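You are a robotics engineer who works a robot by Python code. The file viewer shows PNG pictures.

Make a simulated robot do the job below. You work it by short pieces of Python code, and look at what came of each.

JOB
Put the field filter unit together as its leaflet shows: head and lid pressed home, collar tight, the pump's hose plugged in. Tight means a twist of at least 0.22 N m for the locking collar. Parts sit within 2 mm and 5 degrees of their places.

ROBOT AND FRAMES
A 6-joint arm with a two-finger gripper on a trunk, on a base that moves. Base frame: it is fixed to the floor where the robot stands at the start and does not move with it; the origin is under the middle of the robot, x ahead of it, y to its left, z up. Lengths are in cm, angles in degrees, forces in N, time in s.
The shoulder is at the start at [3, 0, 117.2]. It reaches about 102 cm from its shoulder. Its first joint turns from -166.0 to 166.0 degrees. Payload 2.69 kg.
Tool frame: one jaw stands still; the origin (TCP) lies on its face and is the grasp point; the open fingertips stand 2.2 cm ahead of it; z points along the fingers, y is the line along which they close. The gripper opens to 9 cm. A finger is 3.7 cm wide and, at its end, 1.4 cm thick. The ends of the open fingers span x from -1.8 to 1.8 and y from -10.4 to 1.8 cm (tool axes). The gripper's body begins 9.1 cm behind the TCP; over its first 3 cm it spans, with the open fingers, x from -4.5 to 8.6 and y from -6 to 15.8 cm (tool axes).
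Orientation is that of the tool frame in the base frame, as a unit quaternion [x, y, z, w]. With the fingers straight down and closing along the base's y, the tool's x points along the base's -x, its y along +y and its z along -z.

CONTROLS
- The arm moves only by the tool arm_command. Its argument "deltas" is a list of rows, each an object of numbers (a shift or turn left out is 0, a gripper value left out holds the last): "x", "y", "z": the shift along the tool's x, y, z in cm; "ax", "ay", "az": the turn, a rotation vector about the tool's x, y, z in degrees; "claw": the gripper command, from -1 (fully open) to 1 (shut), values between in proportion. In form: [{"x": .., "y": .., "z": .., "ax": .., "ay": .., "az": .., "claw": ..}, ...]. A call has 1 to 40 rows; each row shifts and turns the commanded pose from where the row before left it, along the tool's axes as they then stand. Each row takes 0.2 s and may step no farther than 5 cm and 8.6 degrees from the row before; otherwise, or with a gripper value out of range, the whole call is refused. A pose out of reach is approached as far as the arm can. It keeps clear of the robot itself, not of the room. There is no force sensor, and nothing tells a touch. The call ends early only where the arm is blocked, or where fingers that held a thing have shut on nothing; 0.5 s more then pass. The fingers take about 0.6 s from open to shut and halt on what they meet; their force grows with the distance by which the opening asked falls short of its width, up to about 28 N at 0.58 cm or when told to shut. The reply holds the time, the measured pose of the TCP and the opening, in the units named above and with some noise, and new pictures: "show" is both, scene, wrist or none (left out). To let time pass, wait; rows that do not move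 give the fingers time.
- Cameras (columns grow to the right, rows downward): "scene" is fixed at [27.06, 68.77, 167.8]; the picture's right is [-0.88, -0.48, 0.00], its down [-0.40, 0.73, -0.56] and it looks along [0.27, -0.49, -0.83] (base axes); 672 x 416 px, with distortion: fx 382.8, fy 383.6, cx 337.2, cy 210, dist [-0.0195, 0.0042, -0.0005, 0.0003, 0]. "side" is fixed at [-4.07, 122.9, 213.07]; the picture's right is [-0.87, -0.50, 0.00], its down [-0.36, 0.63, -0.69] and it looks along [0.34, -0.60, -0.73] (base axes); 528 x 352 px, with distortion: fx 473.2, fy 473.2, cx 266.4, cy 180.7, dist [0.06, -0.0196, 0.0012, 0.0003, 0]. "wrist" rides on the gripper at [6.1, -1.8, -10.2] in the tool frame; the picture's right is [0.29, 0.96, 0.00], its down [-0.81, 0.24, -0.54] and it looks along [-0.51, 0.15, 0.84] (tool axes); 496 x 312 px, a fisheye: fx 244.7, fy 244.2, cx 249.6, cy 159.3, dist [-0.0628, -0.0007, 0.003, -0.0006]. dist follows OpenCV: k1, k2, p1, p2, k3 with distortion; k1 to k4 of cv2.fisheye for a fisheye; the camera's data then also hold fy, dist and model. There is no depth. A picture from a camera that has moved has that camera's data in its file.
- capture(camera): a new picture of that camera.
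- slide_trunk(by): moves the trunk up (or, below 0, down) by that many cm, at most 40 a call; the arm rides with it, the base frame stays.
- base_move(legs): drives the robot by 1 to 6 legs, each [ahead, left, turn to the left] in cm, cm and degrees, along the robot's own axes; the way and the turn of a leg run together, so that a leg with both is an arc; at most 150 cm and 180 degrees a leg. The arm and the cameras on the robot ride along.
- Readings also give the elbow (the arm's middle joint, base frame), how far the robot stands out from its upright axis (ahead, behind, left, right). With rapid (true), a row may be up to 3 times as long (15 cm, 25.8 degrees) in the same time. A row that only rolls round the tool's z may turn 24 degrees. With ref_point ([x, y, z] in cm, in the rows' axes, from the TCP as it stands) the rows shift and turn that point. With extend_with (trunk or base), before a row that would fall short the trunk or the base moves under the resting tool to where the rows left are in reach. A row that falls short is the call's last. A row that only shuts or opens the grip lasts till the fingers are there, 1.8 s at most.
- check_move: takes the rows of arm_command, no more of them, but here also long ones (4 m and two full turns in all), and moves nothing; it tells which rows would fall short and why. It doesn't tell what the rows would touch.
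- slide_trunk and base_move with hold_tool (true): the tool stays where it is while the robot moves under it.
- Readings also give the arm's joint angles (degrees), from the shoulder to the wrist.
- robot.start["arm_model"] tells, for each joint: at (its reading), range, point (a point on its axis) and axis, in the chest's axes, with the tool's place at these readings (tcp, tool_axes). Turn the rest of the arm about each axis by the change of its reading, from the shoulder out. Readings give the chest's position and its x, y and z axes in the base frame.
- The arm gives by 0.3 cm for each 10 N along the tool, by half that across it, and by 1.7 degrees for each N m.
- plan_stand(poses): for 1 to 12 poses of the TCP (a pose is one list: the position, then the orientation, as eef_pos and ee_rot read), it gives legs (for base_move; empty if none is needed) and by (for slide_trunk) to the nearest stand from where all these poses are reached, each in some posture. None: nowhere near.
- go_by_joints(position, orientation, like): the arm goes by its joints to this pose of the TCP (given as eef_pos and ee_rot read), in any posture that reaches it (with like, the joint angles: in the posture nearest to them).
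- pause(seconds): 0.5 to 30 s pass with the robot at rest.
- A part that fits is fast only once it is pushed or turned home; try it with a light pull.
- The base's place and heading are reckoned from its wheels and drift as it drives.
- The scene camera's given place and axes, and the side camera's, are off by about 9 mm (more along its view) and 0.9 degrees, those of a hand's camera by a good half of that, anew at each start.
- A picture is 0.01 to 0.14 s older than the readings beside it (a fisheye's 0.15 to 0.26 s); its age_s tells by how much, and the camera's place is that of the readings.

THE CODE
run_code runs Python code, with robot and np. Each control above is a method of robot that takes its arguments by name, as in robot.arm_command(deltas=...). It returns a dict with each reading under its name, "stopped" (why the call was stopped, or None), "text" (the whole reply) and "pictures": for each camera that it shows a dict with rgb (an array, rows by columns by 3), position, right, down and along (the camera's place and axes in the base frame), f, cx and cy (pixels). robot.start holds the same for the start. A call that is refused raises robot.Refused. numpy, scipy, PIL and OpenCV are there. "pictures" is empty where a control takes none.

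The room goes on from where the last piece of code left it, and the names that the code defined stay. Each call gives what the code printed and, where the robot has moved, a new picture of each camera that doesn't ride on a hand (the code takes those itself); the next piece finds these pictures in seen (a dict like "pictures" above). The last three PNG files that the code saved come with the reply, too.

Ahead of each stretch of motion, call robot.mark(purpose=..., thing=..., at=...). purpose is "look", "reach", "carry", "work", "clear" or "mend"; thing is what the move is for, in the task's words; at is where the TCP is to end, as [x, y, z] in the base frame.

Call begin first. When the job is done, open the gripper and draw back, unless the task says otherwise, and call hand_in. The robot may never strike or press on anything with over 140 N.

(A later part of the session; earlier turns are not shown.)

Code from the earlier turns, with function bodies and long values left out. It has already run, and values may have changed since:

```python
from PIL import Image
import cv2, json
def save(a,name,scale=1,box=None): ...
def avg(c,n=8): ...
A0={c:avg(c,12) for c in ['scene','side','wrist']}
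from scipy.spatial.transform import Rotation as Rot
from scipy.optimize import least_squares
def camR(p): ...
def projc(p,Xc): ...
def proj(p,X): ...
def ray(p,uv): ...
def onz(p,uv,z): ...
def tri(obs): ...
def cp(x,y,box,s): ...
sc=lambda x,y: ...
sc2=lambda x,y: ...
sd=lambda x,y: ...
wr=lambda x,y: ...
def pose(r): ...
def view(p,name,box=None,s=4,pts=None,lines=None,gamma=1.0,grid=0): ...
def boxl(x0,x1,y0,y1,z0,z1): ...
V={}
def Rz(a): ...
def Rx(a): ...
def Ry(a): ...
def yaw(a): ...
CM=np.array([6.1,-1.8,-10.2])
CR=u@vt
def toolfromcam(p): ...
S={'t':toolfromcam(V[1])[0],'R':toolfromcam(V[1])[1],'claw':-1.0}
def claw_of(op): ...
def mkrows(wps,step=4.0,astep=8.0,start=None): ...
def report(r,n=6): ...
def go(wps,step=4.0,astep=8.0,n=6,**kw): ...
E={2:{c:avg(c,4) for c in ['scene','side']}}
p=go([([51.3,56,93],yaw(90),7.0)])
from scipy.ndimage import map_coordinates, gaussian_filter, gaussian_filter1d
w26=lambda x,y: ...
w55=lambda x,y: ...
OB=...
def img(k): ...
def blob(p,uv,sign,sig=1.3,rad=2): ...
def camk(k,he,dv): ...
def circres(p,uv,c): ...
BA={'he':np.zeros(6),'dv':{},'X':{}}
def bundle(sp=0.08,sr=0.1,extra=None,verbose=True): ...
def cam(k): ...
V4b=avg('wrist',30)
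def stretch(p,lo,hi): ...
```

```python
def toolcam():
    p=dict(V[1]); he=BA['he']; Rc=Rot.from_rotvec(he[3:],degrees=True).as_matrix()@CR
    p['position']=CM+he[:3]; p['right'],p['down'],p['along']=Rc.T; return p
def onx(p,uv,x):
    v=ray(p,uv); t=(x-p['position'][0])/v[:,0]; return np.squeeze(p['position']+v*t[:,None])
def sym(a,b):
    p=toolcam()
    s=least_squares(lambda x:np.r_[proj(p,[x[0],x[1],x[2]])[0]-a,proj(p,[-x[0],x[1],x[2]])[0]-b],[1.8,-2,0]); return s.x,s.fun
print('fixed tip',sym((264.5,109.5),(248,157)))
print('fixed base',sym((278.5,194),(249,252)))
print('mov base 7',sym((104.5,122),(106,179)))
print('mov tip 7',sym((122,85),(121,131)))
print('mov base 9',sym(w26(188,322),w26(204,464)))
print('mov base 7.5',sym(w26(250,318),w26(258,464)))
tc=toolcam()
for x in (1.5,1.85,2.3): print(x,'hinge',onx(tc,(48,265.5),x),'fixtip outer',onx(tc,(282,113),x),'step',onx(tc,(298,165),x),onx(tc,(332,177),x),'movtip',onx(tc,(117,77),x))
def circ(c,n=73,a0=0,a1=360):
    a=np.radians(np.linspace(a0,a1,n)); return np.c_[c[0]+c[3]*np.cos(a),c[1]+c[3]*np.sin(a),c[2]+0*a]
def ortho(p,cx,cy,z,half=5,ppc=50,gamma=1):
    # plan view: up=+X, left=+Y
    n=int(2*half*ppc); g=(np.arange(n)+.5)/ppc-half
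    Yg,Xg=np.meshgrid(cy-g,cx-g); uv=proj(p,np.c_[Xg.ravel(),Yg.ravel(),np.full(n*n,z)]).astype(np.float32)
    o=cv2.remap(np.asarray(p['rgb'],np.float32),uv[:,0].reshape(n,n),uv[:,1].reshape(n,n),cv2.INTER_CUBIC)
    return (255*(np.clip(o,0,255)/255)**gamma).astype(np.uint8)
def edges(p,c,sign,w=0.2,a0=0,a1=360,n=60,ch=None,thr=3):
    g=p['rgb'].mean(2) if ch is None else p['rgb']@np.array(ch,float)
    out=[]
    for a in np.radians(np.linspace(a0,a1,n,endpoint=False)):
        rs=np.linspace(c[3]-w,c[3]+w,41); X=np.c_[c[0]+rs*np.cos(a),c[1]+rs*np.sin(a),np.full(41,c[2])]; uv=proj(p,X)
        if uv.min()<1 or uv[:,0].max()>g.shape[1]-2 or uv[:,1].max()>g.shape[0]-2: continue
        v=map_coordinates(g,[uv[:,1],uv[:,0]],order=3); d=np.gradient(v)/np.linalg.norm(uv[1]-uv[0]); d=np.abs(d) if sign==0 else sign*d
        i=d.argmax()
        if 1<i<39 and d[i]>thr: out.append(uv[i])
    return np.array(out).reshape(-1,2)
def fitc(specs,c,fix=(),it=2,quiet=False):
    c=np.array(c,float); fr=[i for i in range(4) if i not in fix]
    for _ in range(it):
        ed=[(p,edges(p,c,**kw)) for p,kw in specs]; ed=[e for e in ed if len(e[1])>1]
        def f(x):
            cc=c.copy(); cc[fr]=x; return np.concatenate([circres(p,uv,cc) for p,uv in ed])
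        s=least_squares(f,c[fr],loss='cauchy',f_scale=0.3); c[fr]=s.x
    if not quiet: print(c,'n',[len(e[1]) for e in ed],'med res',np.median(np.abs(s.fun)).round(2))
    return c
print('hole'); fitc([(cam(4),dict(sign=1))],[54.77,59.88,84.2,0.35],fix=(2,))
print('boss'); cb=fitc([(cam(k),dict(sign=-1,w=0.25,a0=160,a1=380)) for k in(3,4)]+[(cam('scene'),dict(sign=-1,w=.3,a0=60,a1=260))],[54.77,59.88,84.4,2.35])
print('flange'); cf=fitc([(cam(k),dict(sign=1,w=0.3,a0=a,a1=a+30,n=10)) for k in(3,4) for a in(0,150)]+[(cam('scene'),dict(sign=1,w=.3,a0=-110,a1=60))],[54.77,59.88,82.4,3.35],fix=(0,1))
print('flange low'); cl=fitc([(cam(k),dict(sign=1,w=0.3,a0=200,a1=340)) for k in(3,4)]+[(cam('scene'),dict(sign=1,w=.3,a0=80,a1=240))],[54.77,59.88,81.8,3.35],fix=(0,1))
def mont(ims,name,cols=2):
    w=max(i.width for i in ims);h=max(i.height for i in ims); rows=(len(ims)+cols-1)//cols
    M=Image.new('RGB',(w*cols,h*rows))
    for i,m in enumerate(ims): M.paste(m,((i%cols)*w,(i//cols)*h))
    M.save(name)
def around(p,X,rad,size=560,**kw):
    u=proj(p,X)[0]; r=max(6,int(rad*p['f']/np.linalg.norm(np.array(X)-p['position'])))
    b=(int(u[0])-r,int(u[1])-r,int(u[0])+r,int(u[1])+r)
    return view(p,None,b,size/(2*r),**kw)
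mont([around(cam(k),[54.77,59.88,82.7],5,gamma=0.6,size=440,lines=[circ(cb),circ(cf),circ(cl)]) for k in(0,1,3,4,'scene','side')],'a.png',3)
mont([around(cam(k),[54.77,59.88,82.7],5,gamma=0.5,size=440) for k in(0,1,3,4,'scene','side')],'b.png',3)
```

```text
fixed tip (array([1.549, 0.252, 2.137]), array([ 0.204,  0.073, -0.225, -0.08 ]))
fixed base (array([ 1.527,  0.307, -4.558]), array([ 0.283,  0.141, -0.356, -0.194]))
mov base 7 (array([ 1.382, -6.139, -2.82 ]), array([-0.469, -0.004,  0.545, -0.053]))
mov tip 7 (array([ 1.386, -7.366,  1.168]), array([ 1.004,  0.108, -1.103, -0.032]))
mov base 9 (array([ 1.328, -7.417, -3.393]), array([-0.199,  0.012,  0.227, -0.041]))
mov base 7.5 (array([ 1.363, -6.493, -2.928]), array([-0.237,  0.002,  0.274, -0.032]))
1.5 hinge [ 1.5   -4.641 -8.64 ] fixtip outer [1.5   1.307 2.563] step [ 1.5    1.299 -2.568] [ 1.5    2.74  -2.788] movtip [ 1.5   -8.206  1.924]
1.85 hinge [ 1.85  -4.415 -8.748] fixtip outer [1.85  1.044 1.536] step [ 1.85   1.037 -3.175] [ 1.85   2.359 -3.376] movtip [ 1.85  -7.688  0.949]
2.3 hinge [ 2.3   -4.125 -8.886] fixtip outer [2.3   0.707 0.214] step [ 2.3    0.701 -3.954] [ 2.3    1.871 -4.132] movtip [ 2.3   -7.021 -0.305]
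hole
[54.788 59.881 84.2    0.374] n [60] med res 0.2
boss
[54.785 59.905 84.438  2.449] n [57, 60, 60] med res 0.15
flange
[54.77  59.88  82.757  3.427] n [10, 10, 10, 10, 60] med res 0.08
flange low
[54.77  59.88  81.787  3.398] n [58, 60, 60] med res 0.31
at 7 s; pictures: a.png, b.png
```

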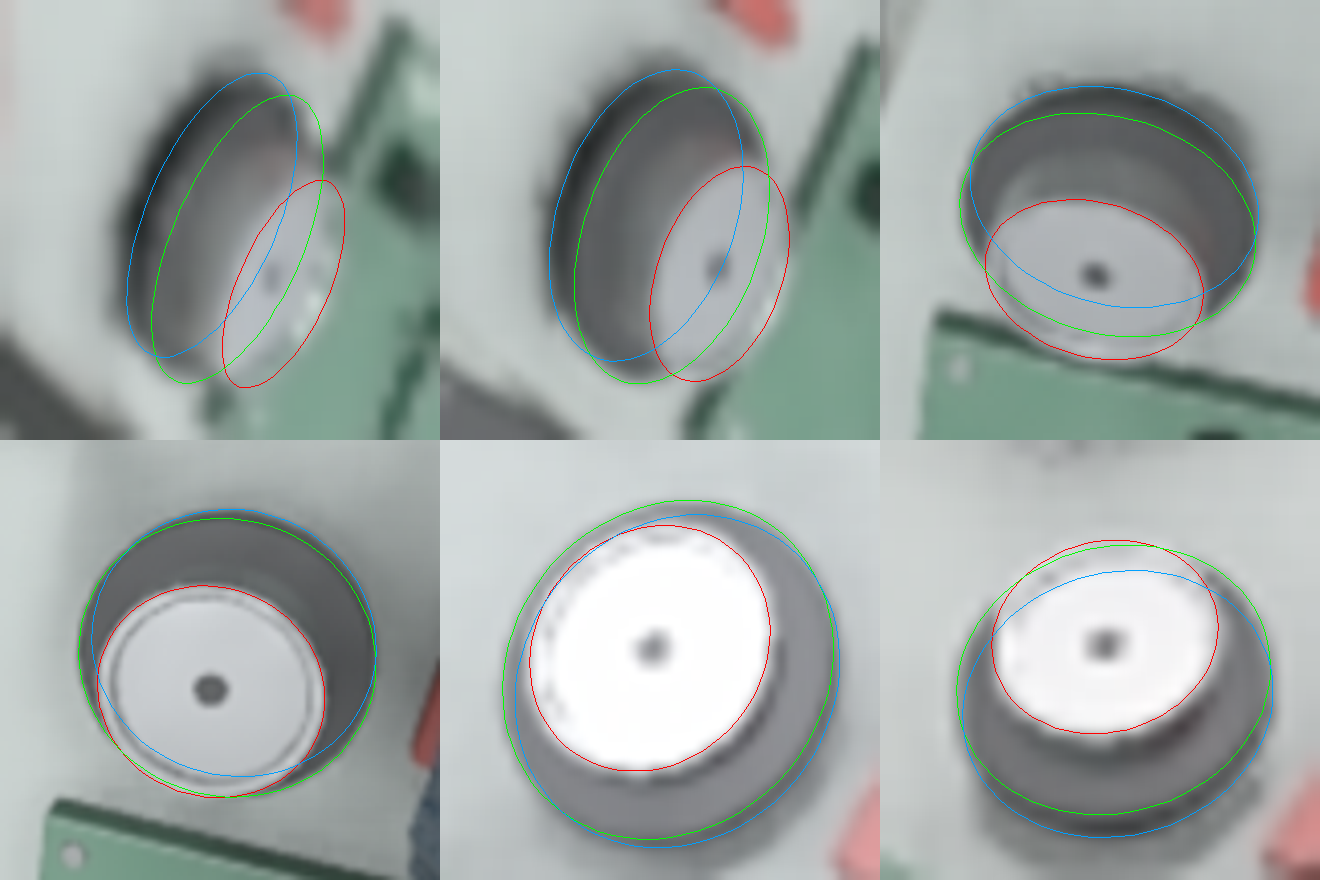

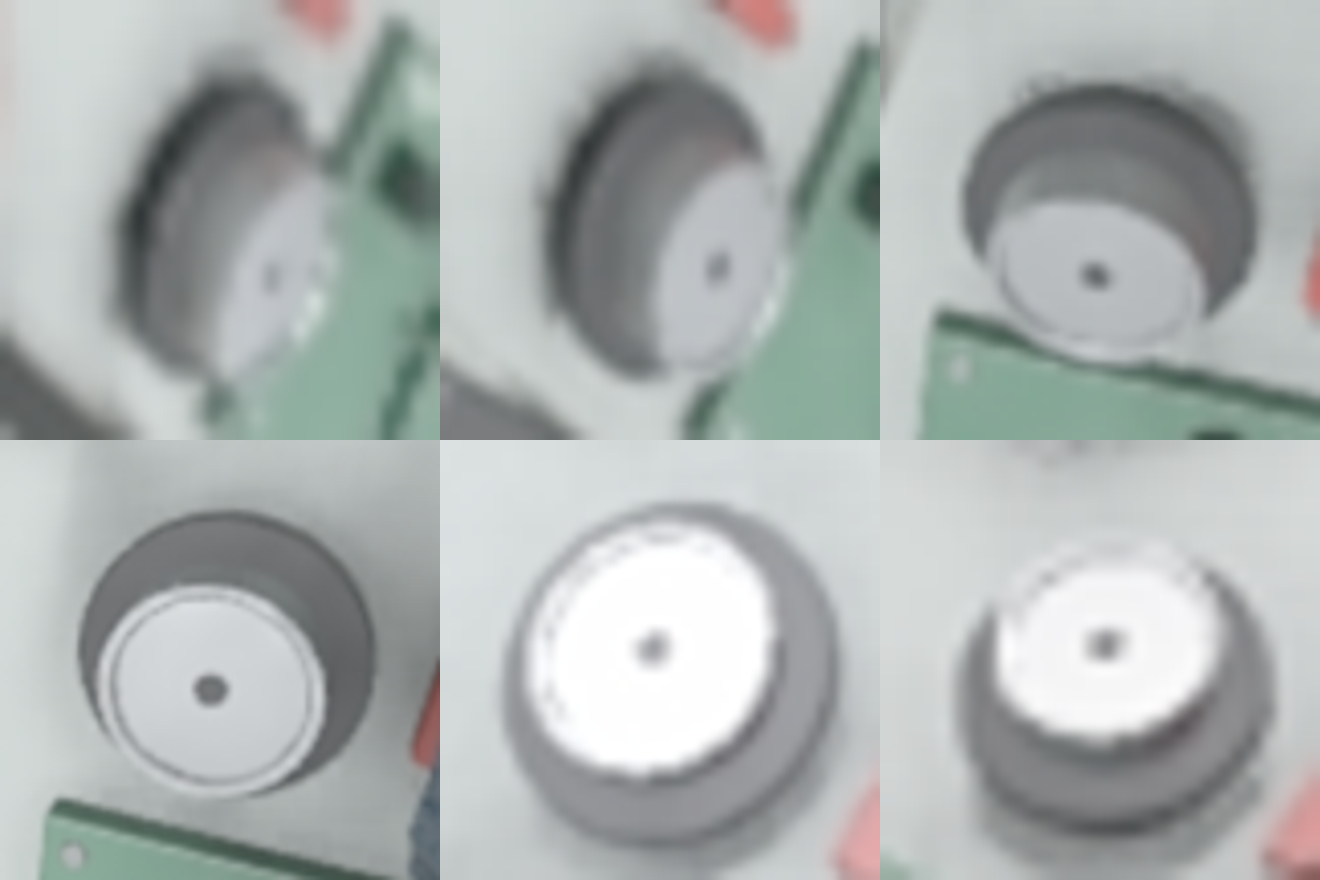

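```python
def extra(he,dv,X):
    z=np.array([X[n][2] for n in('scrA','scrB','scrC','scrD')])
    return np.r_[(z-z.mean())/0.02,(X['ws1'][2]-X['ws2'][2])/0.03,(X['sp1'][2]-X['sp2'][2])/0.03,(X['nut1'][2]-X['nut2'][2])/0.03,(he[2]-0.25)/0.15]
bundle(extra=extra)
print('cup out'); cu=fitc([(cam(1),dict(sign=-1,w=0.25)),(cam(2),dict(sign=-1,w=0.25)),(cam(0),dict(sign=-1,w=0.25,a0=190,a1=350))],[53.3,17.2,88.1,3.3])
print('cup in'); ci=fitc([(cam(1),dict(sign=1,w=0.2,a0=20,a1=180)),(cam(2),dict(sign=1,w=0.2)),(cam(0),dict(sign=1,w=0.25)),(cam('scene'),dict(sign=1,w=0.3))],[cu[0],cu[1],cu[2],3.0])
print('funnel in'); fi=fitc([(cam(k),dict(sign=1,w=0.25)) for k in(0,1,'scene')],[65.1,1.8,91.3,1.55])
print('funnel out'); fo=fitc([(cam(k),dict(sign=-1,w=0.2)) for k in(0,1)],[*fi[:3],1.8],fix=(0,1,2))
print('funnel foot'); ff=fitc([(cam(0),dict(sign=-1,w=0.25,a0=150,a1=310)),(cam(1),dict(sign=-1,w=0.25,a0=60,a1=220))],[fi[0],fi[1],80.8,2.05],fix=(0,1))
G=(-.5,1,-.5)
print('collar'); co=fitc([(cam(0),dict(sign=-1,w=0.4,a0=-20,a1=130,ch=G)),(cam(1),dict(sign=-1,w=0.4,a0=-70,a1=70,ch=G)),(cam(2),dict(sign=-1,w=0.4,a0=-90,a1=60,ch=G)),(cam('scene'),dict(sign=-1,w=0.4,a0=-130,a1=30,ch=G))],[72.2,13.8,82.8,2.85],it=3)
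print('ring'); RED=(1,-.5,-.5); ro=fitc([(cam(k),dict(sign=-1,w=0.25,ch=RED)) for k in (2,3)],[52.84,38.4,80.7,2.0],fix=(2,)); ri=fitc([(cam(k),dict(sign=1,w=0.25,ch=RED)) for k in (2,3)],[52.84,38.4,80.7,1.6],fix=(2,))
print('disc'); do=fitc([(cam(k),dict(sign=1,w=0.25)) for k in (0,1,'scene')],[55.47,2.3,80.5,1.5])
mont([around(cam(k),[53.3,17.2,86],6,size=440,lines=[circ(cu),circ(ci)]) for k in(0,1,2,'scene','side')],'a.png',3)
mont([around(cam(k),[65.1,1.8,86],7,size=440,lines=[circ(fi),circ(fo),circ(ff)]) for k in(0,1,'scene')]+[around(cam(k),co[:3],4.5,size=440,lines=[circ(co),circ([co[0],co[1],80.5,co[3]])]) for k in(0,2,'scene')],'b.png',3)
```

```text
cost 30.97910264881586 188 he [-0.349 -0.074  0.248 -0.159 -0.25  -0.206] sd [0.149 0.144 0.139 0.124 0.173 0.228]
0 [-0.224  0.07  -0.069 -0.108 -0.093 -0.06 ] {}
1 [-0.021 -0.024  0.051 -0.005  0.001 -0.013] {'sp2': [0.5, 0.2]}
2 [ 0.05   0.048 -0.014  0.01  -0.044  0.056] {}
3 [-0.012  0.011 -0.048  0.026  0.041  0.039] {'gs1': [-0.2, 0.6]}
4 [-0.007 -0.037  0.004 -0.059  0.004 -0.068] {}
scene [ 0.143  0.297  0.351  0.906 -0.185 -1.079] {'scrC': [-0.5, -0.1]}
side [-0.254 -0.57   0.774  0.376 -0.102 -0.072] {}
disc [55.45   2.306 80.533] [0.147 0.142 0.27 ]
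funtop [65.082  1.835 91.377] [0.173 0.172 0.239]
gs1 [57.694 66.568 82.021] [0.199 0.2   0.213]
gsock [50.755 67.286 83.654] [0.19  0.194 0.206]
head [54.76  59.867 84.201] [0.173 0.176 0.199]
nut1 [68.414 55.103 82.88 ] [0.195 0.187 0.207]
nut2 [73.979 55.127 82.885] [0.22  0.202 0.208]
ring [52.831 38.4   80.818] [0.12  0.123 0.217]
scrA [49.488 13.093 81.382] [0.113 0.106 0.229]
scrB [57.279 13.138 81.383] [0.13  0.123 0.229]
scrC [57.227 25.324 81.383] [0.122 0.117 0.228]
scrD [49.422 25.311 81.386] [0.101 0.099 0.228]
sock [52.306 23.913 85.385] [0.106 0.105 0.221]
sp1 [68.397 60.017 85.956] [0.206 0.199 0.196]
sp2 [73.955 60.04  85.946] [0.224 0.212 0.197]
ws1 [71.153 53.565 81.59 ] [0.206 0.191 0.226]
ws2 [67.074 75.494 81.593] [0.25  0.241 0.225]
cup out
[53.317 17.186 88.449  3.44 ] n [60, 37, 60] med res 0.12
cup in
[53.321 17.234 88.41   3.079] n [60, 38, 60, 58] med res 0.17
funnel in
[65.117  1.83  91.557  1.758] n [50, 48, 60] med res 0.16
funnel out
Traceback (most recent call last):
  File "code13", line 9, in <module>
    print('funnel out'); fo=fitc([(cam(k),dict(sign=-1,w=0.2)) for k in(0,1)],[*fi[:3],1.8],fix=(0,1,2))
                            ~~~~^^^^^^^^^^^^^^^^^^^^^^^^^^^^^^^^^^^^^^^^^^^^^^^^^^^^^^^^^^^^^^^^^^^^^^^^
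  File "code12", line 42, in fitc
    s=least_squares(f,c[fr],loss='cauchy',f_scale=0.3); c[fr]=s.x
  File "code12", line 41, in f
    cc=c.copy(); cc[fr]=x; return np.concatenate([circres(p,uv,cc) for p,uv in ed])
                                  ~~~~~~~~~~~~~~^^^^^^^^^^^^^^^^^^^^^^^^^^^^^^^^^^^
ValueError: need at least one array to concatenate
at 7 s; pictures: none, as the robot has not moved
```

```python
print('funnel out'); fo=fitc([(cam(k),dict(sign=-1,w=0.25)) for k in(0,1)],[*fi[:3],2.05],fix=(0,1,2))
print('funnel foot'); ff=fitc([(cam(0),dict(sign=-1,w=0.3,a0=150,a1=310)),(cam(1),dict(sign=-1,w=0.3,a0=60,a1=220))],[fi[0],fi[1],80.8,2.4],fix=(0,1))
G=(-.5,1,-.5)
print('collar'); co=fitc([(cam(0),dict(sign=1,w=0.4,a0=-20,a1=130)),(cam(1),dict(sign=1,w=0.4,a0=-70,a1=70)),(cam(2),dict(sign=1,w=0.4,a0=-90,a1=60)),(cam('scene'),dict(sign=1,w=0.4,a0=-130,a1=30))],[72.2,13.8,82.8,2.85],it=3)
print('ring'); RED=(1,-.5,-.5); ro=fitc([(cam(k),dict(sign=1,w=0.25)) for k in (2,3)],[52.84,38.4,80.7,2.0],fix=(2,)); ri=fitc([(cam(k),dict(sign=-1,w=0.25)) for k in (2,3)],[52.84,38.4,80.7,1.6],fix=(2,))
print('disc'); do=fitc([(cam(k),dict(sign=1,w=0.25)) for k in (0,1,'scene')],[55.47,2.3,80.5,1.5])
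mont([around(cam(k),[53.3,17.2,86],6,size=440,lines=[circ(cu),circ(ci)]) for k in(0,1,2,'scene','side')],'a.png',3)
mont([around(cam(k),[65.1,1.8,86],7,size=440,lines=[circ(fi),circ(fo),circ(ff)]) for k in(0,1,'scene')]+[around(cam(k),co[:3],4.5,size=440,lines=[circ(co),circ([co[0],co[1],80.5,co[3]])]) for k in(0,2,'scene')],'b.png',3)
```

```text
funnel out
[65.117  1.83  91.557  2.125] n [60, 60] med res 0.28
funnel foot
[65.117  1.83  81.092  2.41 ] n [58, 60] med res 0.16
collar
[72.375 13.958 82.699  2.97 ] n [60, 60, 60, 60] med res 0.17
ring
[52.803 38.472 80.7    2.087] n [60, 60] med res 0.19
[52.801 38.454 80.7    1.626] n [60, 60] med res 0.16
disc
[55.438  2.338 80.489  1.605] n [60, 60, 60] med res 0.16
at 7 s; pictures: a.png, b.png
```

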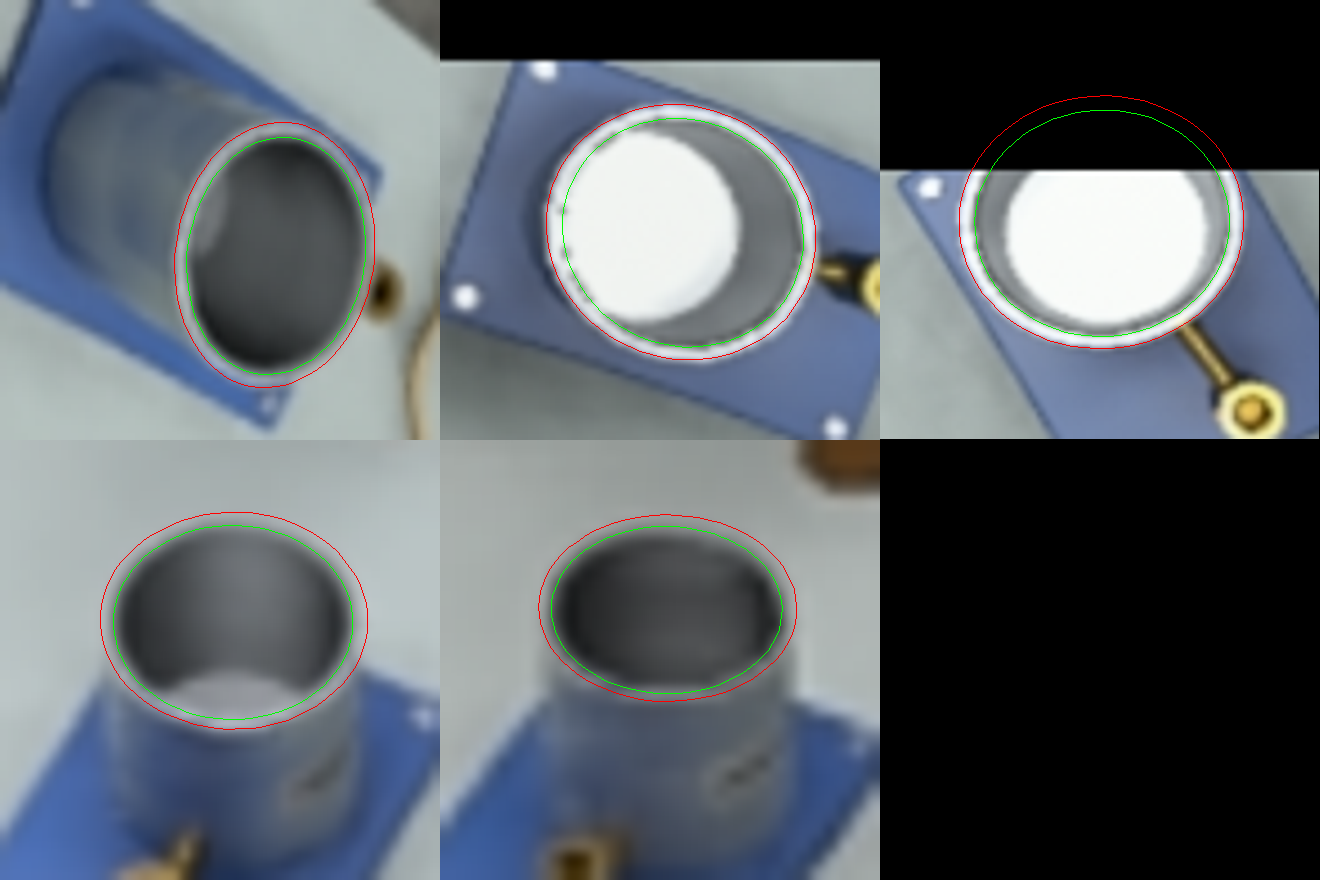

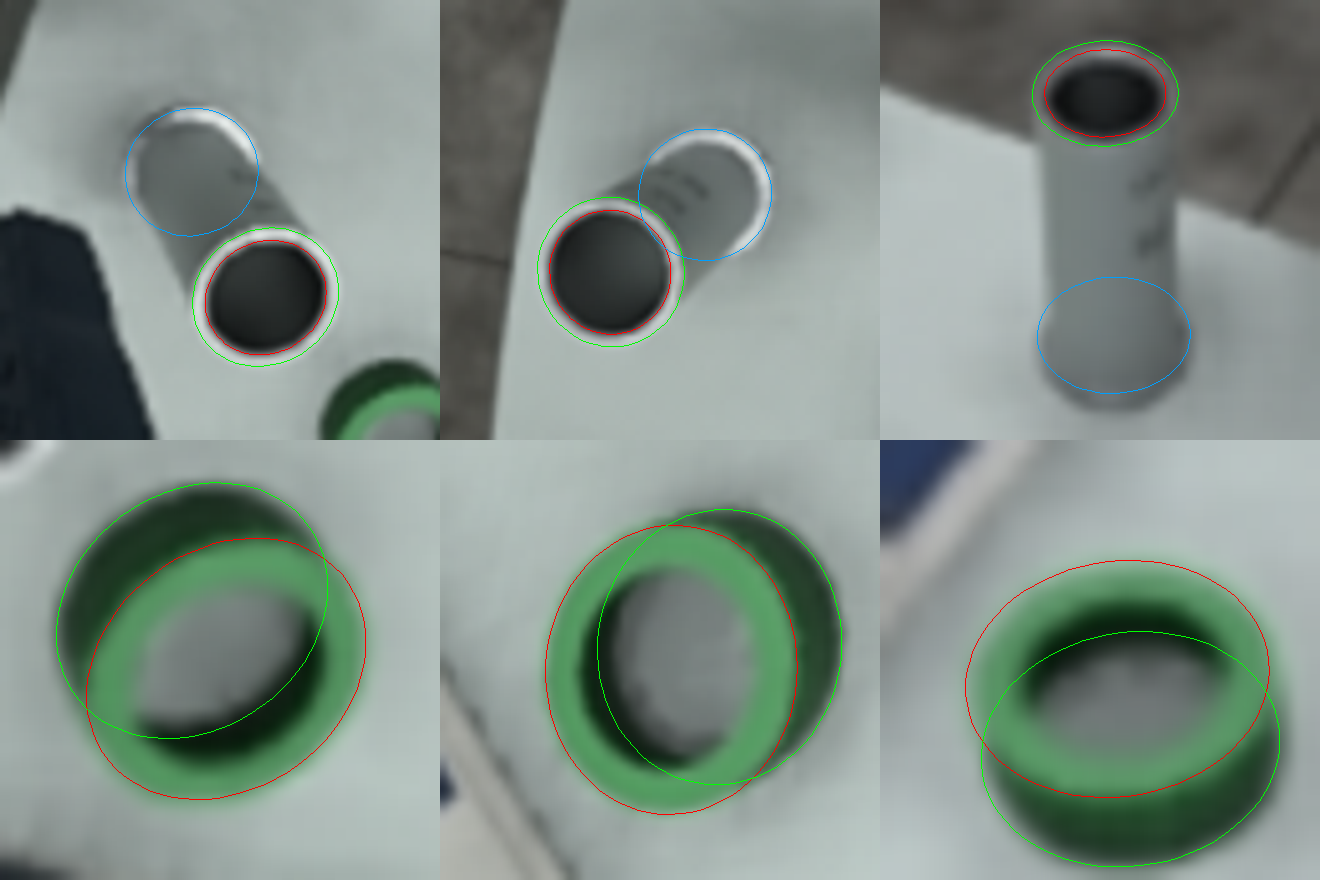

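```python
def sync():
    p=V[max(V)]; S['t'],S['R']=p['t'].copy(),p['R'].copy()
def last(): return cam(max(V))
def intool(p,X): return (np.array(X)-p['tt'])@p['Rt']
robot.mark(purpose='reach',thing='head',at=[52.4,59.9,84.8])
sync(); go([([52.3,59.88,87.6],yaw(90))])
p=last(); c=fitc([(p,dict(sign=-1,w=0.25,a0=200,a1=380))],cb,fix=(2,)); print(intool(p,c[:3]))
view(p,'a.png',s=2.6,lines=[circ(cb)])
```

```text
V5 time 8.1 stopped=None op=7.0 cmd=[52.3  59.88 87.6 ] cam->tcp=[52.346 59.632 87.443] read=[52.18, 59.58, 87.48] rot err=[ 0.28  -0.209 -0.082] J=[-37.5, 53.4, 0.0, 87.6, 0.2, 38.5, -52.7] trunk=[-24.0, 30.0]
[54.771 59.957 84.438  2.484] n [46] med res 1.29
[-0.314 -2.413  3.016]
at 8 s; pictures: scene, side, a.png
```

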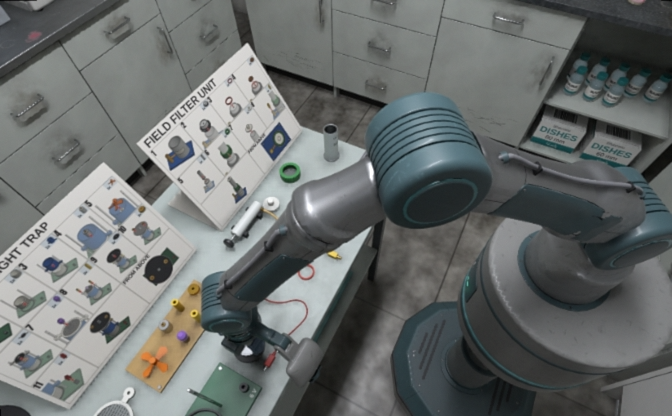

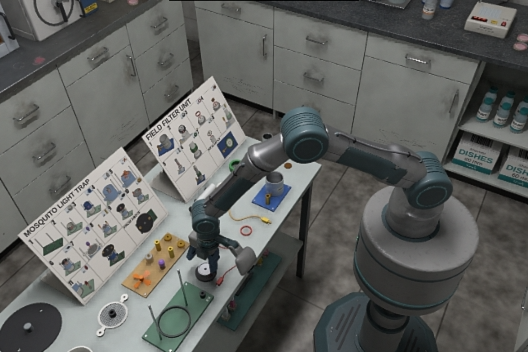

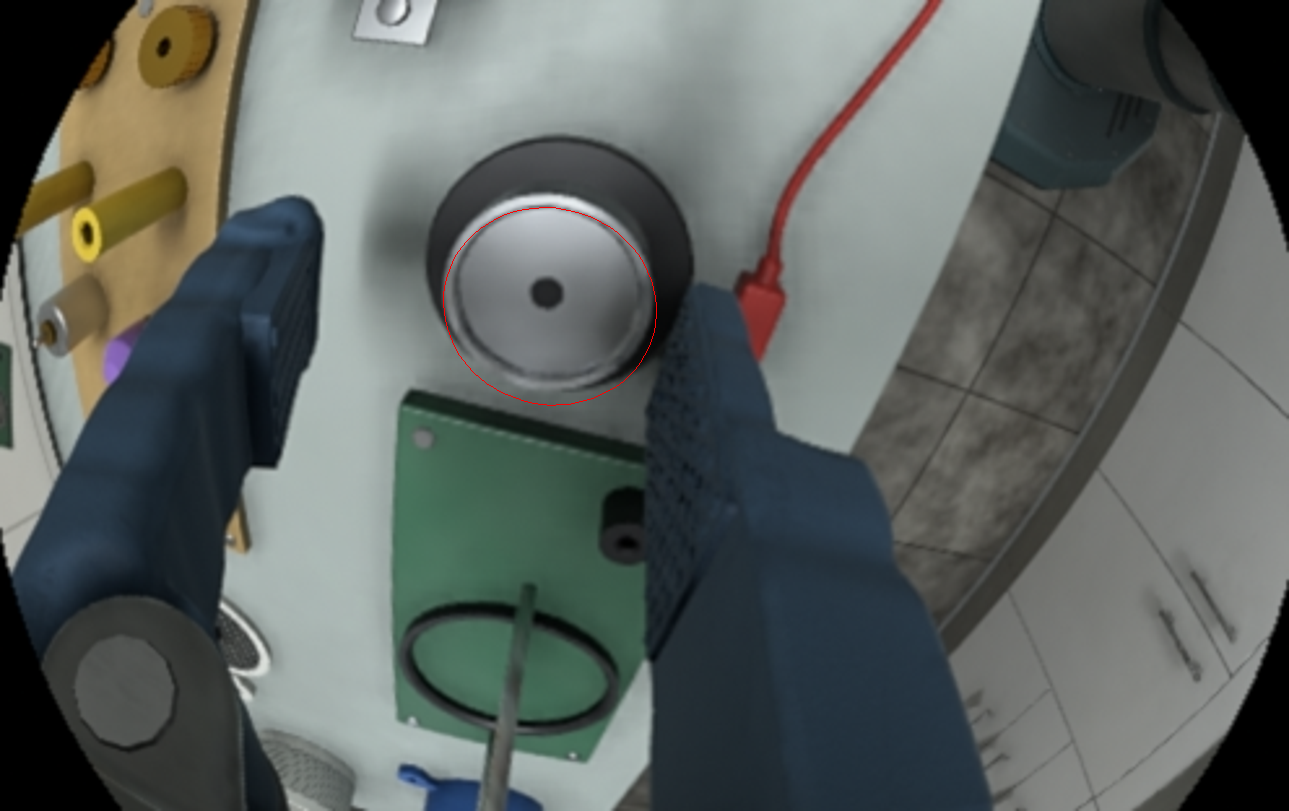

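```python
AM=robot.start['arm_model']
def fk(J):
    R=np.eye(3); t=np.zeros(3)
    for i in range(7):
        a=np.array(AM['axis'][i]); 
        if np.linalg.norm(a)<.5: continue
        a=a/np.linalg.norm(a); pt=np.array(AM['point'][i]); Ri=Rot.from_rotvec(a*(J[i]-AM['at'][i]),degrees=True).as_matrix()
        t=t+R@(pt-Ri@pt); R=R@Ri
    return t+R@np.array(AM['tcp']),R@np.array(AM['tool_axes']).T
for k in range(2,6):
    r=V[k]['r']; t,R=fk(r['joint angles']); C=np.array(r['chest axes']).T
    print(k,'fk',C@t+np.array([0.3,21.75,117.05]),Rot.from_matrix(C@R@V[k]['Rc'].T).as_rotvec(degrees=True),'cam',V[k]['t'],'cmd',V[k]['tc'],r['chest position'],r['chest axes'],r['robot x, y, heading'])
q=avg('wrist',6); print(toolfromcam(q)[0],q['age_s'],np.abs(q['rgb']-V[5]['rgb']).mean())
print(blob(q,w26(547,293),-1,3.5),blob(V[5],w26(547,293),-1,3.5))
```

```text
2 fk [ 55.829  24.128 105.964] [-0.021 -0.222 -0.076] cam [ 56.156  24.119 105.921] cmd [ 56.  24. 106.] [0.18, 21.77, 117.07] [[1.0, 0.0003, -0.003], [-0.0003, 1.0, 0.0], [0.003, 0.0, 1.0]] [-0.06, 22.41, -0.1]
3 fk [ 52.249  38.09  101.305] [-0.104 -0.15  -0.095] cam [ 52.568  38.309 101.274] cmd [ 52.5  38.  101. ] [0.22, 21.87, 117.07] [[1.0, 0.0004, -0.0028], [-0.0004, 1.0, -0.0008], [0.0028, 0.0008, 1.0]] [-0.06, 22.42, -0.1]
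4 fk [51.001 56.077 93.139] [-0.361 -0.049 -0.154] cam [51.265 56.421 93.152] cmd [51.3 56.  93. ] [0.38, 22.06, 117.15] [[1.0, 0.0002, -0.0031], [-0.0002, 1.0, -0.0021], [0.0031, 0.0021, 1.0]] [-0.06, 22.41, -0.1]
5 fk [51.885 59.39  87.629] [ 0.266 -0.336  0.07 ] cam [52.346 59.632 87.443] cmd [52.3  59.88 87.6 ] [0.38, 22.06, 117.15] [[1.0, 0.0003, -0.0031], [-0.0003, 1.0, -0.002], [0.0031, 0.002, 1.0]] [-0.06, 22.42, -0.1]
[52.346 59.632 87.443] 0.165 1.5167688
[209.835 112.092] [209.835 112.092]
at 8 s; pictures: none, as the robot has not moved
```

```python
OB[5]=dict(head=blob(V[5],w26(547,293),-1,3.5),gs1=blob(V[5],w26(423,438),1,2.6),nut1=blob(V[5],w26(163,48),-1,2),sp1=blob(V[5],w26(87,233),-1,2),gs2=blob(V[5],w26(413,721),1,1.2),gs3=blob(V[5],w26(573,755),1,1.2),fl1=blob(V[5],w26(965,388),-1,1.2))
OB[4].update(gs2=blob(V[4],w26(416,674),1,1.2),gs3=blob(V[4],w26(553,704),1,1.2),fl1=blob(V[4],w26(945,393),-1,1.2),nut1=blob(V[4],w26(223,124),-1,1.8),sp1=blob(V[4],w26(171,269),-1,1.6))
bundle(sp=0.2,sr=0.3,extra=extra)
```

```text
cost 31.17916479752999 214 he [-0.241  0.028  0.231  0.002 -0.179 -0.084] sd [0.205 0.204 0.139 0.199 0.221 0.281]
0 [-0.164  0.056  0.031 -0.115 -0.164  0.014] {}
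1 [ 0.003 -0.05   0.126 -0.1   -0.168  0.04 ] {}
2 [ 0.081  0.08  -0.03  -0.055 -0.159  0.206] {}
3 [ 0.037 -0.067 -0.206  0.248  0.224  0.103] {'gs1': [-0.3, 0.6]}
4 [ 0.025 -0.083 -0.048 -0.257  0.055 -0.155] {}
scene [ 0.17   0.23   0.047  0.772 -0.241 -1.132] {'scrC': [-0.5, -0.0]}
side [-0.106 -0.821  0.442  0.315 -0.103 -0.085] {}
5 [-0.108  0.136  0.127 -0.262  0.036 -0.164] {}
disc [55.401  2.227 80.708] [0.23  0.221 0.298]
fl1 [-26.314  92.053  -5.012] [10.304  5.213 13.695]
funtop [65.004  1.78  91.531] [0.251 0.246 0.263]
gs1 [57.709 66.284 82.067] [0.263 0.262 0.236]
gs2 [57.723 84.711 82.625] [0.347 0.887 0.522]
gs3 [49.096 84.432 82.587] [0.334 0.801 0.481]
gsock [50.791 67.007 83.641] [0.253 0.253 0.234]
head [54.755 59.592 84.219] [0.236 0.237 0.225]
nut1 [68.362 54.845 82.866] [0.262 0.256 0.232]
nut2 [73.974 54.841 82.872] [0.286 0.275 0.234]
ring [52.821 38.209 80.904] [0.193 0.191 0.245]
scrA [49.462 12.999 81.513] [0.195 0.185 0.258]
scrB [57.245 13.043 81.514] [0.212 0.201 0.257]
scrC [57.192 25.187 81.513] [0.2   0.192 0.256]
scrD [49.417 25.174 81.516] [0.18  0.175 0.256]
sock [52.28  23.796 85.507] [0.182 0.178 0.246]
sp1 [68.357 59.765 85.947] [0.27  0.266 0.222]
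sp2 [73.927 59.757 85.938] [0.29  0.282 0.223]
ws1 [71.179 53.284 81.534] [0.274 0.263 0.254]
ws2 [67.097 75.166 81.536] [0.318 0.308 0.254]
at 8 s; pictures: none, as the robot has not moved
```

```python
# rebuild the pure commanded pose
A_=V[4]['Rc']@V[4]['R'].T
S['t']=V[4]['tc']+A_@(S['t']-V[4]['t']); S['R']=A_@S['R']; V[5]['tc'],V[5]['Rc']=S['t'].copy(),S['R'].copy()
def lean(r):
    C=np.array(r['chest axes']); return np.array([-C[2][1],C[2][0]-0.003,0])
BIAS=np.array([0.05,0.1,0.08])
def fuse(p):
    if 'tr' not in p: p['tr']=p['t'].copy()
    p['tm']=p['tc']+np.cross(lean(p['r']),p['tc']-[0,22,0])+BIAS
    p['t']=0.8*p['tm']+0.2*p['tr']
for k in range(2,6): fuse(V[k]); print(k,V[k]['tr']-V[k]['tm'])
bundle(sp=0.08,sr=0.15,extra=extra)
def report(r,n=6):
    p=avg('wrist',n); k=max(V)+1; V[k]=p
    t,R=toolfromcam(p); p['t']=t;p['R']=R;p['op']=r['opening'];p['r']=r;p['tc']=S['t'].copy();p['Rc']=S['R'].copy(); fuse(p)
    print(f"V{k} time {r['time_s']} stopped={r['stopped']} op={r['opening']} cmd={S['t']} model={p['tm']} cam-model={t-p['tm']} read-model={r['eef_pos']-p['tm']} rot err={Rot.from_matrix(R@S['R'].T).as_rotvec(degrees=True)} J={r['joint angles']} trunk={r['trunk travel left (down, up)']}")
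    return p
p=last(); cb=fitc([(p,dict(sign=-1,w=0.2,a0=220,a1=360))],[*BA['X']['head'][:2],BA['X']['head'][2]+0.24,2.45],fix=(2,)); print(intool(p,cb[:3]),p['tt'],S['t'])
around(p,cb[:3],4.5,size=900,lines=[circ(cb)]).save('a.png')
```

```text
2 [ 0.106  0.019 -0.159]
3 [0.038 0.128 0.196]
4 [-0.095  0.126  0.149]
5 [-0.04  -0.141 -0.027]

cost 36.06358599541298 214 he [-0.388 -0.093  0.249 -0.009 -0.204  0.052] sd [0.147 0.146 0.138 0.136 0.17  0.217]
0 [-0.303  0.055 -0.002 -0.084 -0.101 -0.02 ] {}
1 [-0.021 -0.017  0.07   0.019 -0.011  0.019] {'head': [-0.5, -0.0], 'sp2': [0.5, 0.2]}
2 [ 0.062  0.034 -0.064 -0.008 -0.11   0.111] {}
3 [ 0.015  0.01  -0.041  0.083  0.061  0.027] {'gs1': [-0.3, 0.8]}
4 [ 0.015 -0.032 -0.001 -0.079  0.012 -0.079] {}
scene [ 0.308  0.378  0.333  0.871 -0.211 -1.275] {'scrC': [-0.5, -0.1]}
side [-0.085 -0.368  0.878  0.378 -0.144 -0.234] {}
5 [-0.061  0.003  0.027 -0.084  0.008 -0.079] {}
disc [55.438  2.186 80.511] [0.151 0.144 0.26 ]
fl1 [-25.613  92.376  -4.462] [6.993 3.558 9.255]
funtop [65.081  1.698 91.374] [0.172 0.173 0.232]
gs1 [57.946 66.49  81.927] [0.184 0.183 0.193]
gs2 [57.97  84.945 82.582] [0.26  0.788 0.457]
gs3 [49.322 84.657 82.548] [0.249 0.719 0.424]
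gsock [50.997 67.232 83.49 ] [0.176 0.177 0.19 ]
head [54.97  59.76  84.074] [0.162 0.161 0.185]
nut1 [68.612 54.982 82.724] [0.183 0.175 0.187]
nut2 [74.24  54.969 82.73 ] [0.205 0.192 0.189]
ring [52.95  38.32  80.756] [0.12  0.122 0.204]
scrA [49.509 13.008 81.349] [0.12  0.111 0.218]
scrB [57.314 13.01  81.352] [0.135 0.128 0.217]
scrC [57.304 25.216 81.348] [0.125 0.121 0.216]
scrD [49.487 25.232 81.352] [0.106 0.104 0.216]
sock [52.366 23.832 85.351] [0.109 0.11  0.211]
sp1 [68.614 59.909 85.825] [0.193 0.185 0.179]
sp2 [74.205 59.892 85.817] [0.209 0.199 0.181]
ws1 [71.394 53.412 81.436] [0.194 0.182 0.209]
ws2 [67.378 75.391 81.438] [0.232 0.22  0.207]
[54.958 59.769 84.314  2.412] n [60] med res 0.02
[-0.018 -2.631  3.187] [52.316 59.748 87.492] [52.327 59.498 87.471]
at 8 s; pictures: a.png
```

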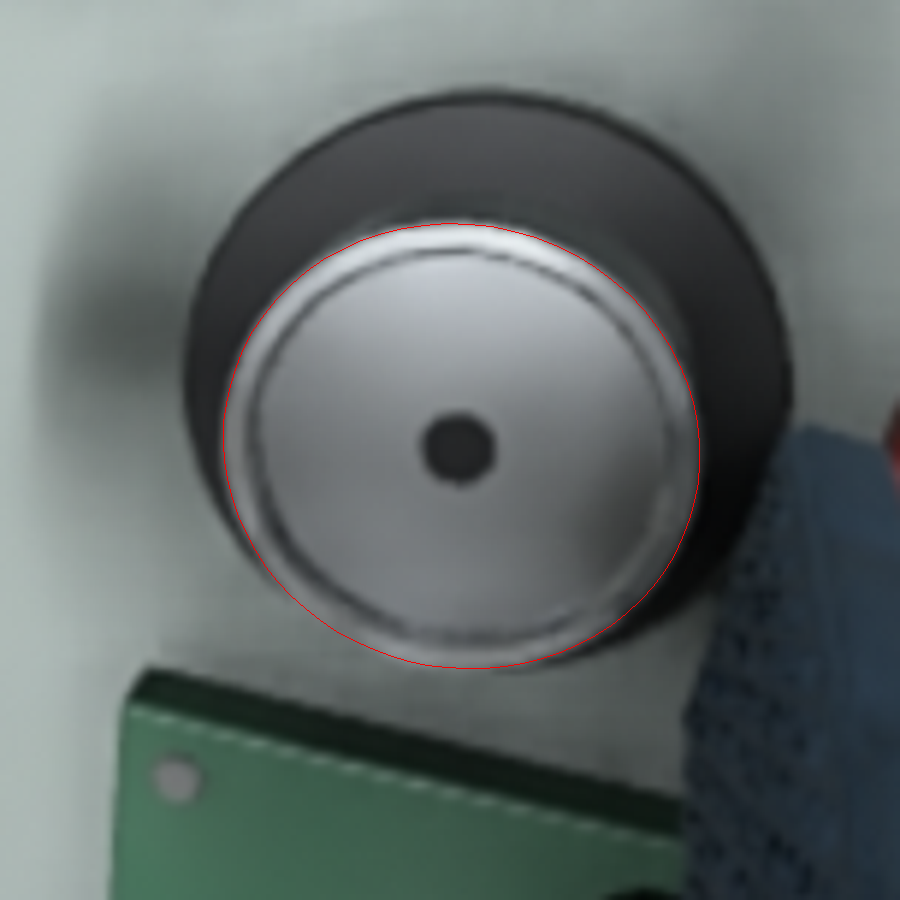

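```python
def rel(d): return S['t']+np.array(d,float)
robot.mark(purpose='reach',thing='head',at=[52.6,59.7,84.7])
t1=rel([0.3,0.03,-2.8])
go([(t1,yaw(90),None,1.5),(t1,None,0)])
p=last(); view(p,'a.png',s=2.6,lines=[circ(cb)])
c=fitc([(p,dict(sign=-1,w=0.3,a0=220,a1=330))],cb-[0.15,0,0,0],fix=(2,3)); print(intool(p,c[:3]))
around(p,cb[:3],5,size=1000,lines=[circ(c)],gamma=0.6).save('b.png')
```

```text
V6 time 9.9 stopped=None op=4.74 cmd=[52.627 59.528 84.671] model=[52.702 59.815 84.652] cam-model=[-0.17  -0.115  0.174] read-model=[-0.242 -0.165  0.118] rot err=[-0.195 -0.439 -0.13 ] J=[-37.5, 56.6, 0.0, 86.1, -0.7, 36.9, -51.8] trunk=[-24.0, 30.0]
[55.    59.895 84.314  2.412] n [58] med res 0.01
[-0.111 -2.329  0.39 ]
at 10 s; pictures: scene, side, a.png, b.png
```

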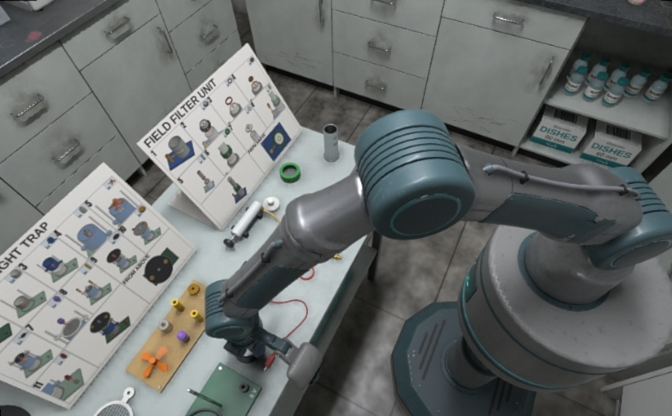

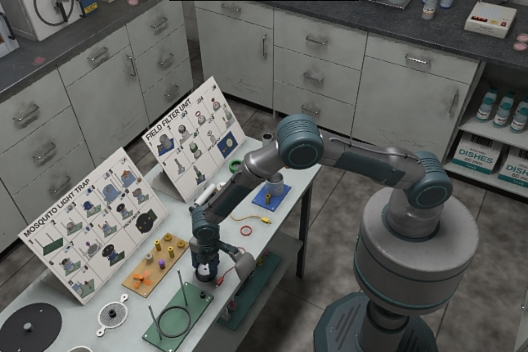

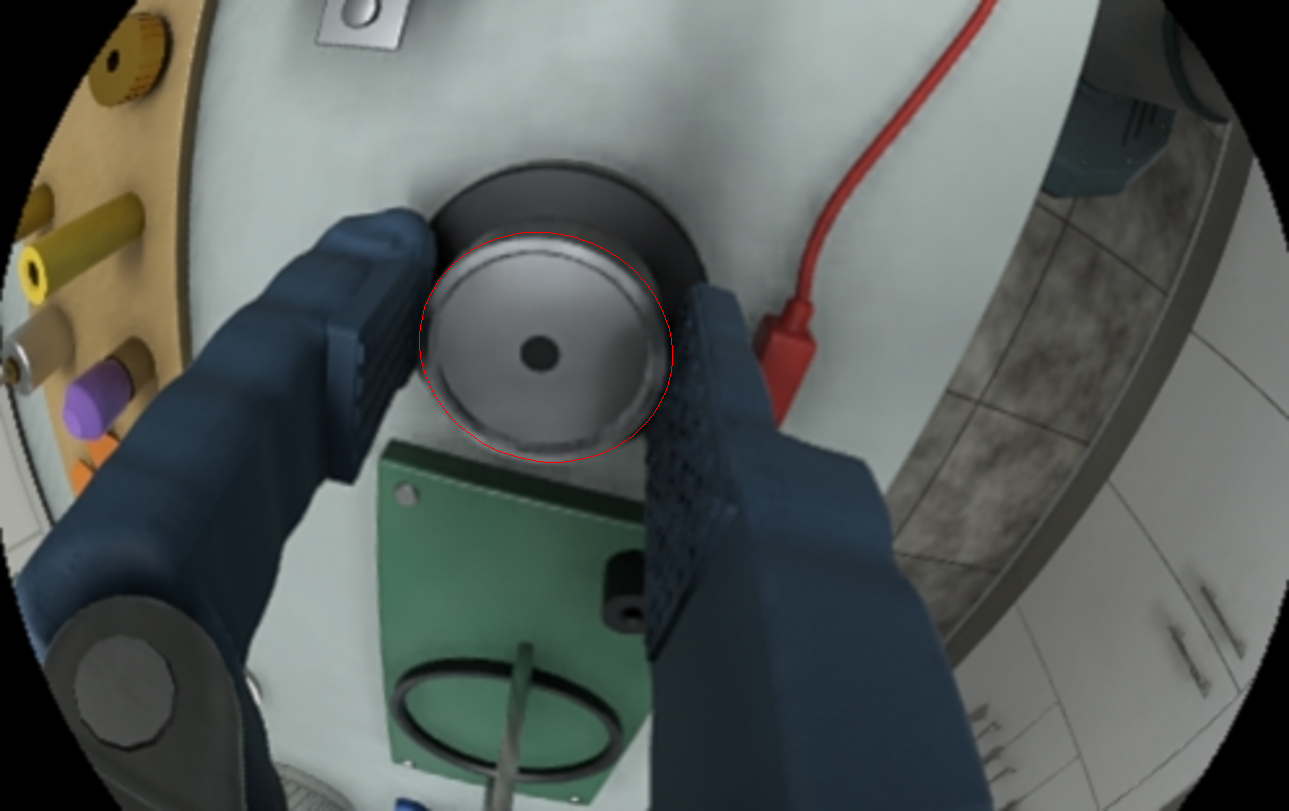

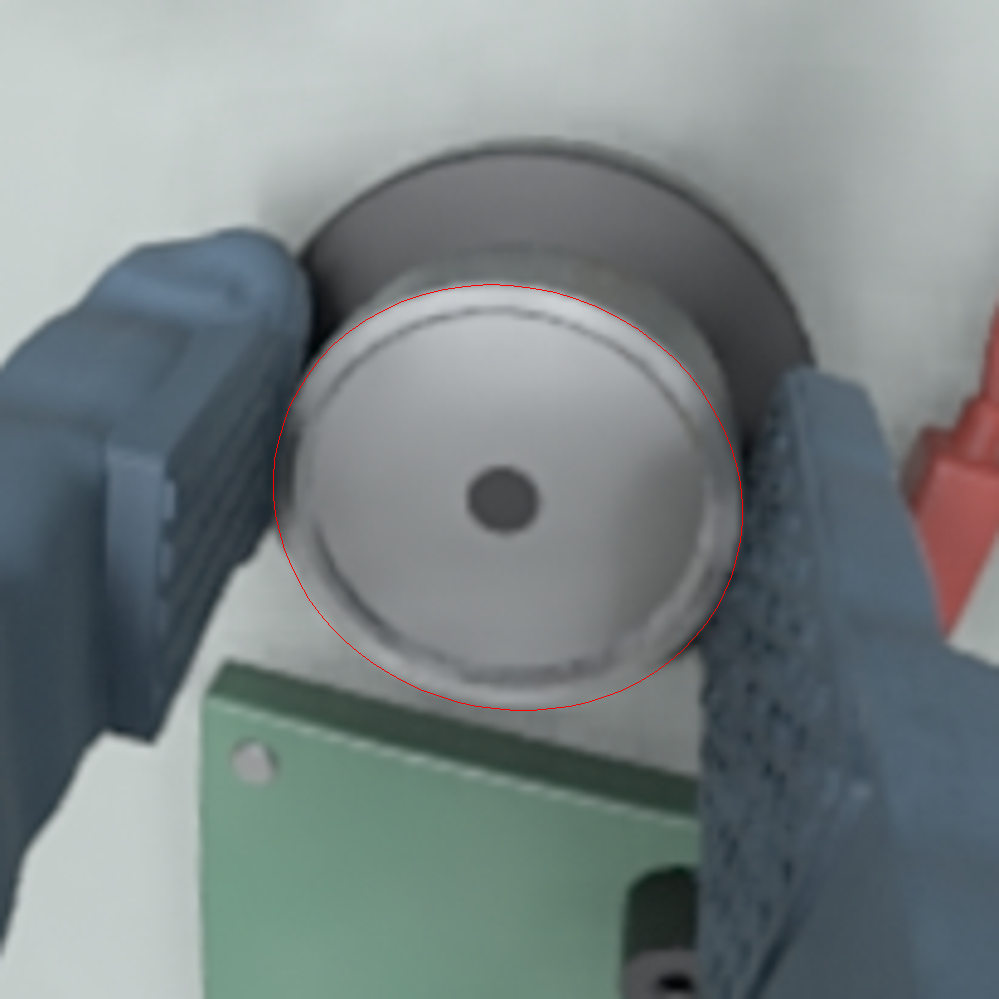

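```python
robot.mark(purpose='carry',thing='head',at=[51.0,17.1,93.0])
go([([52.4,59,89],None,None,2.3),([51.5,52,94],None),([51.0,21,95.5],None)])
p=last(); view(p,'a.png',s=2.6,lines=[circ(cu),circ(ci)],pts=[BA['X'][n] for n in('scrA','scrB','scrC','scrD','disc','funtop')])
E[7]={c:avg(c,6) for c in ['scene','side']}
def ext(k,c):
    p=cam(c); p['rgb']=E[k][c]['rgb']; return p
mont([around(ext(7,c),[53.3,19,90],10,size=640) for c in('scene','side')],'b.png')
```

```text
V7 time 13.4 stopped=None op=4.74 cmd=[51.  21.  95.5] model=[51.06  21.09  95.575] cam-model=[ 0.072 -0.049  0.15 ] read-model=[ 0.02   0.01  -0.005] rot err=[-0.231 -0.015 -0.081] J=[0.9, 32.0, 0.0, 116.6, -0.4, 31.2, -90.5] trunk=[-24.0, 30.0]
at 13 s; pictures: scene, side, a.png, b.png
```

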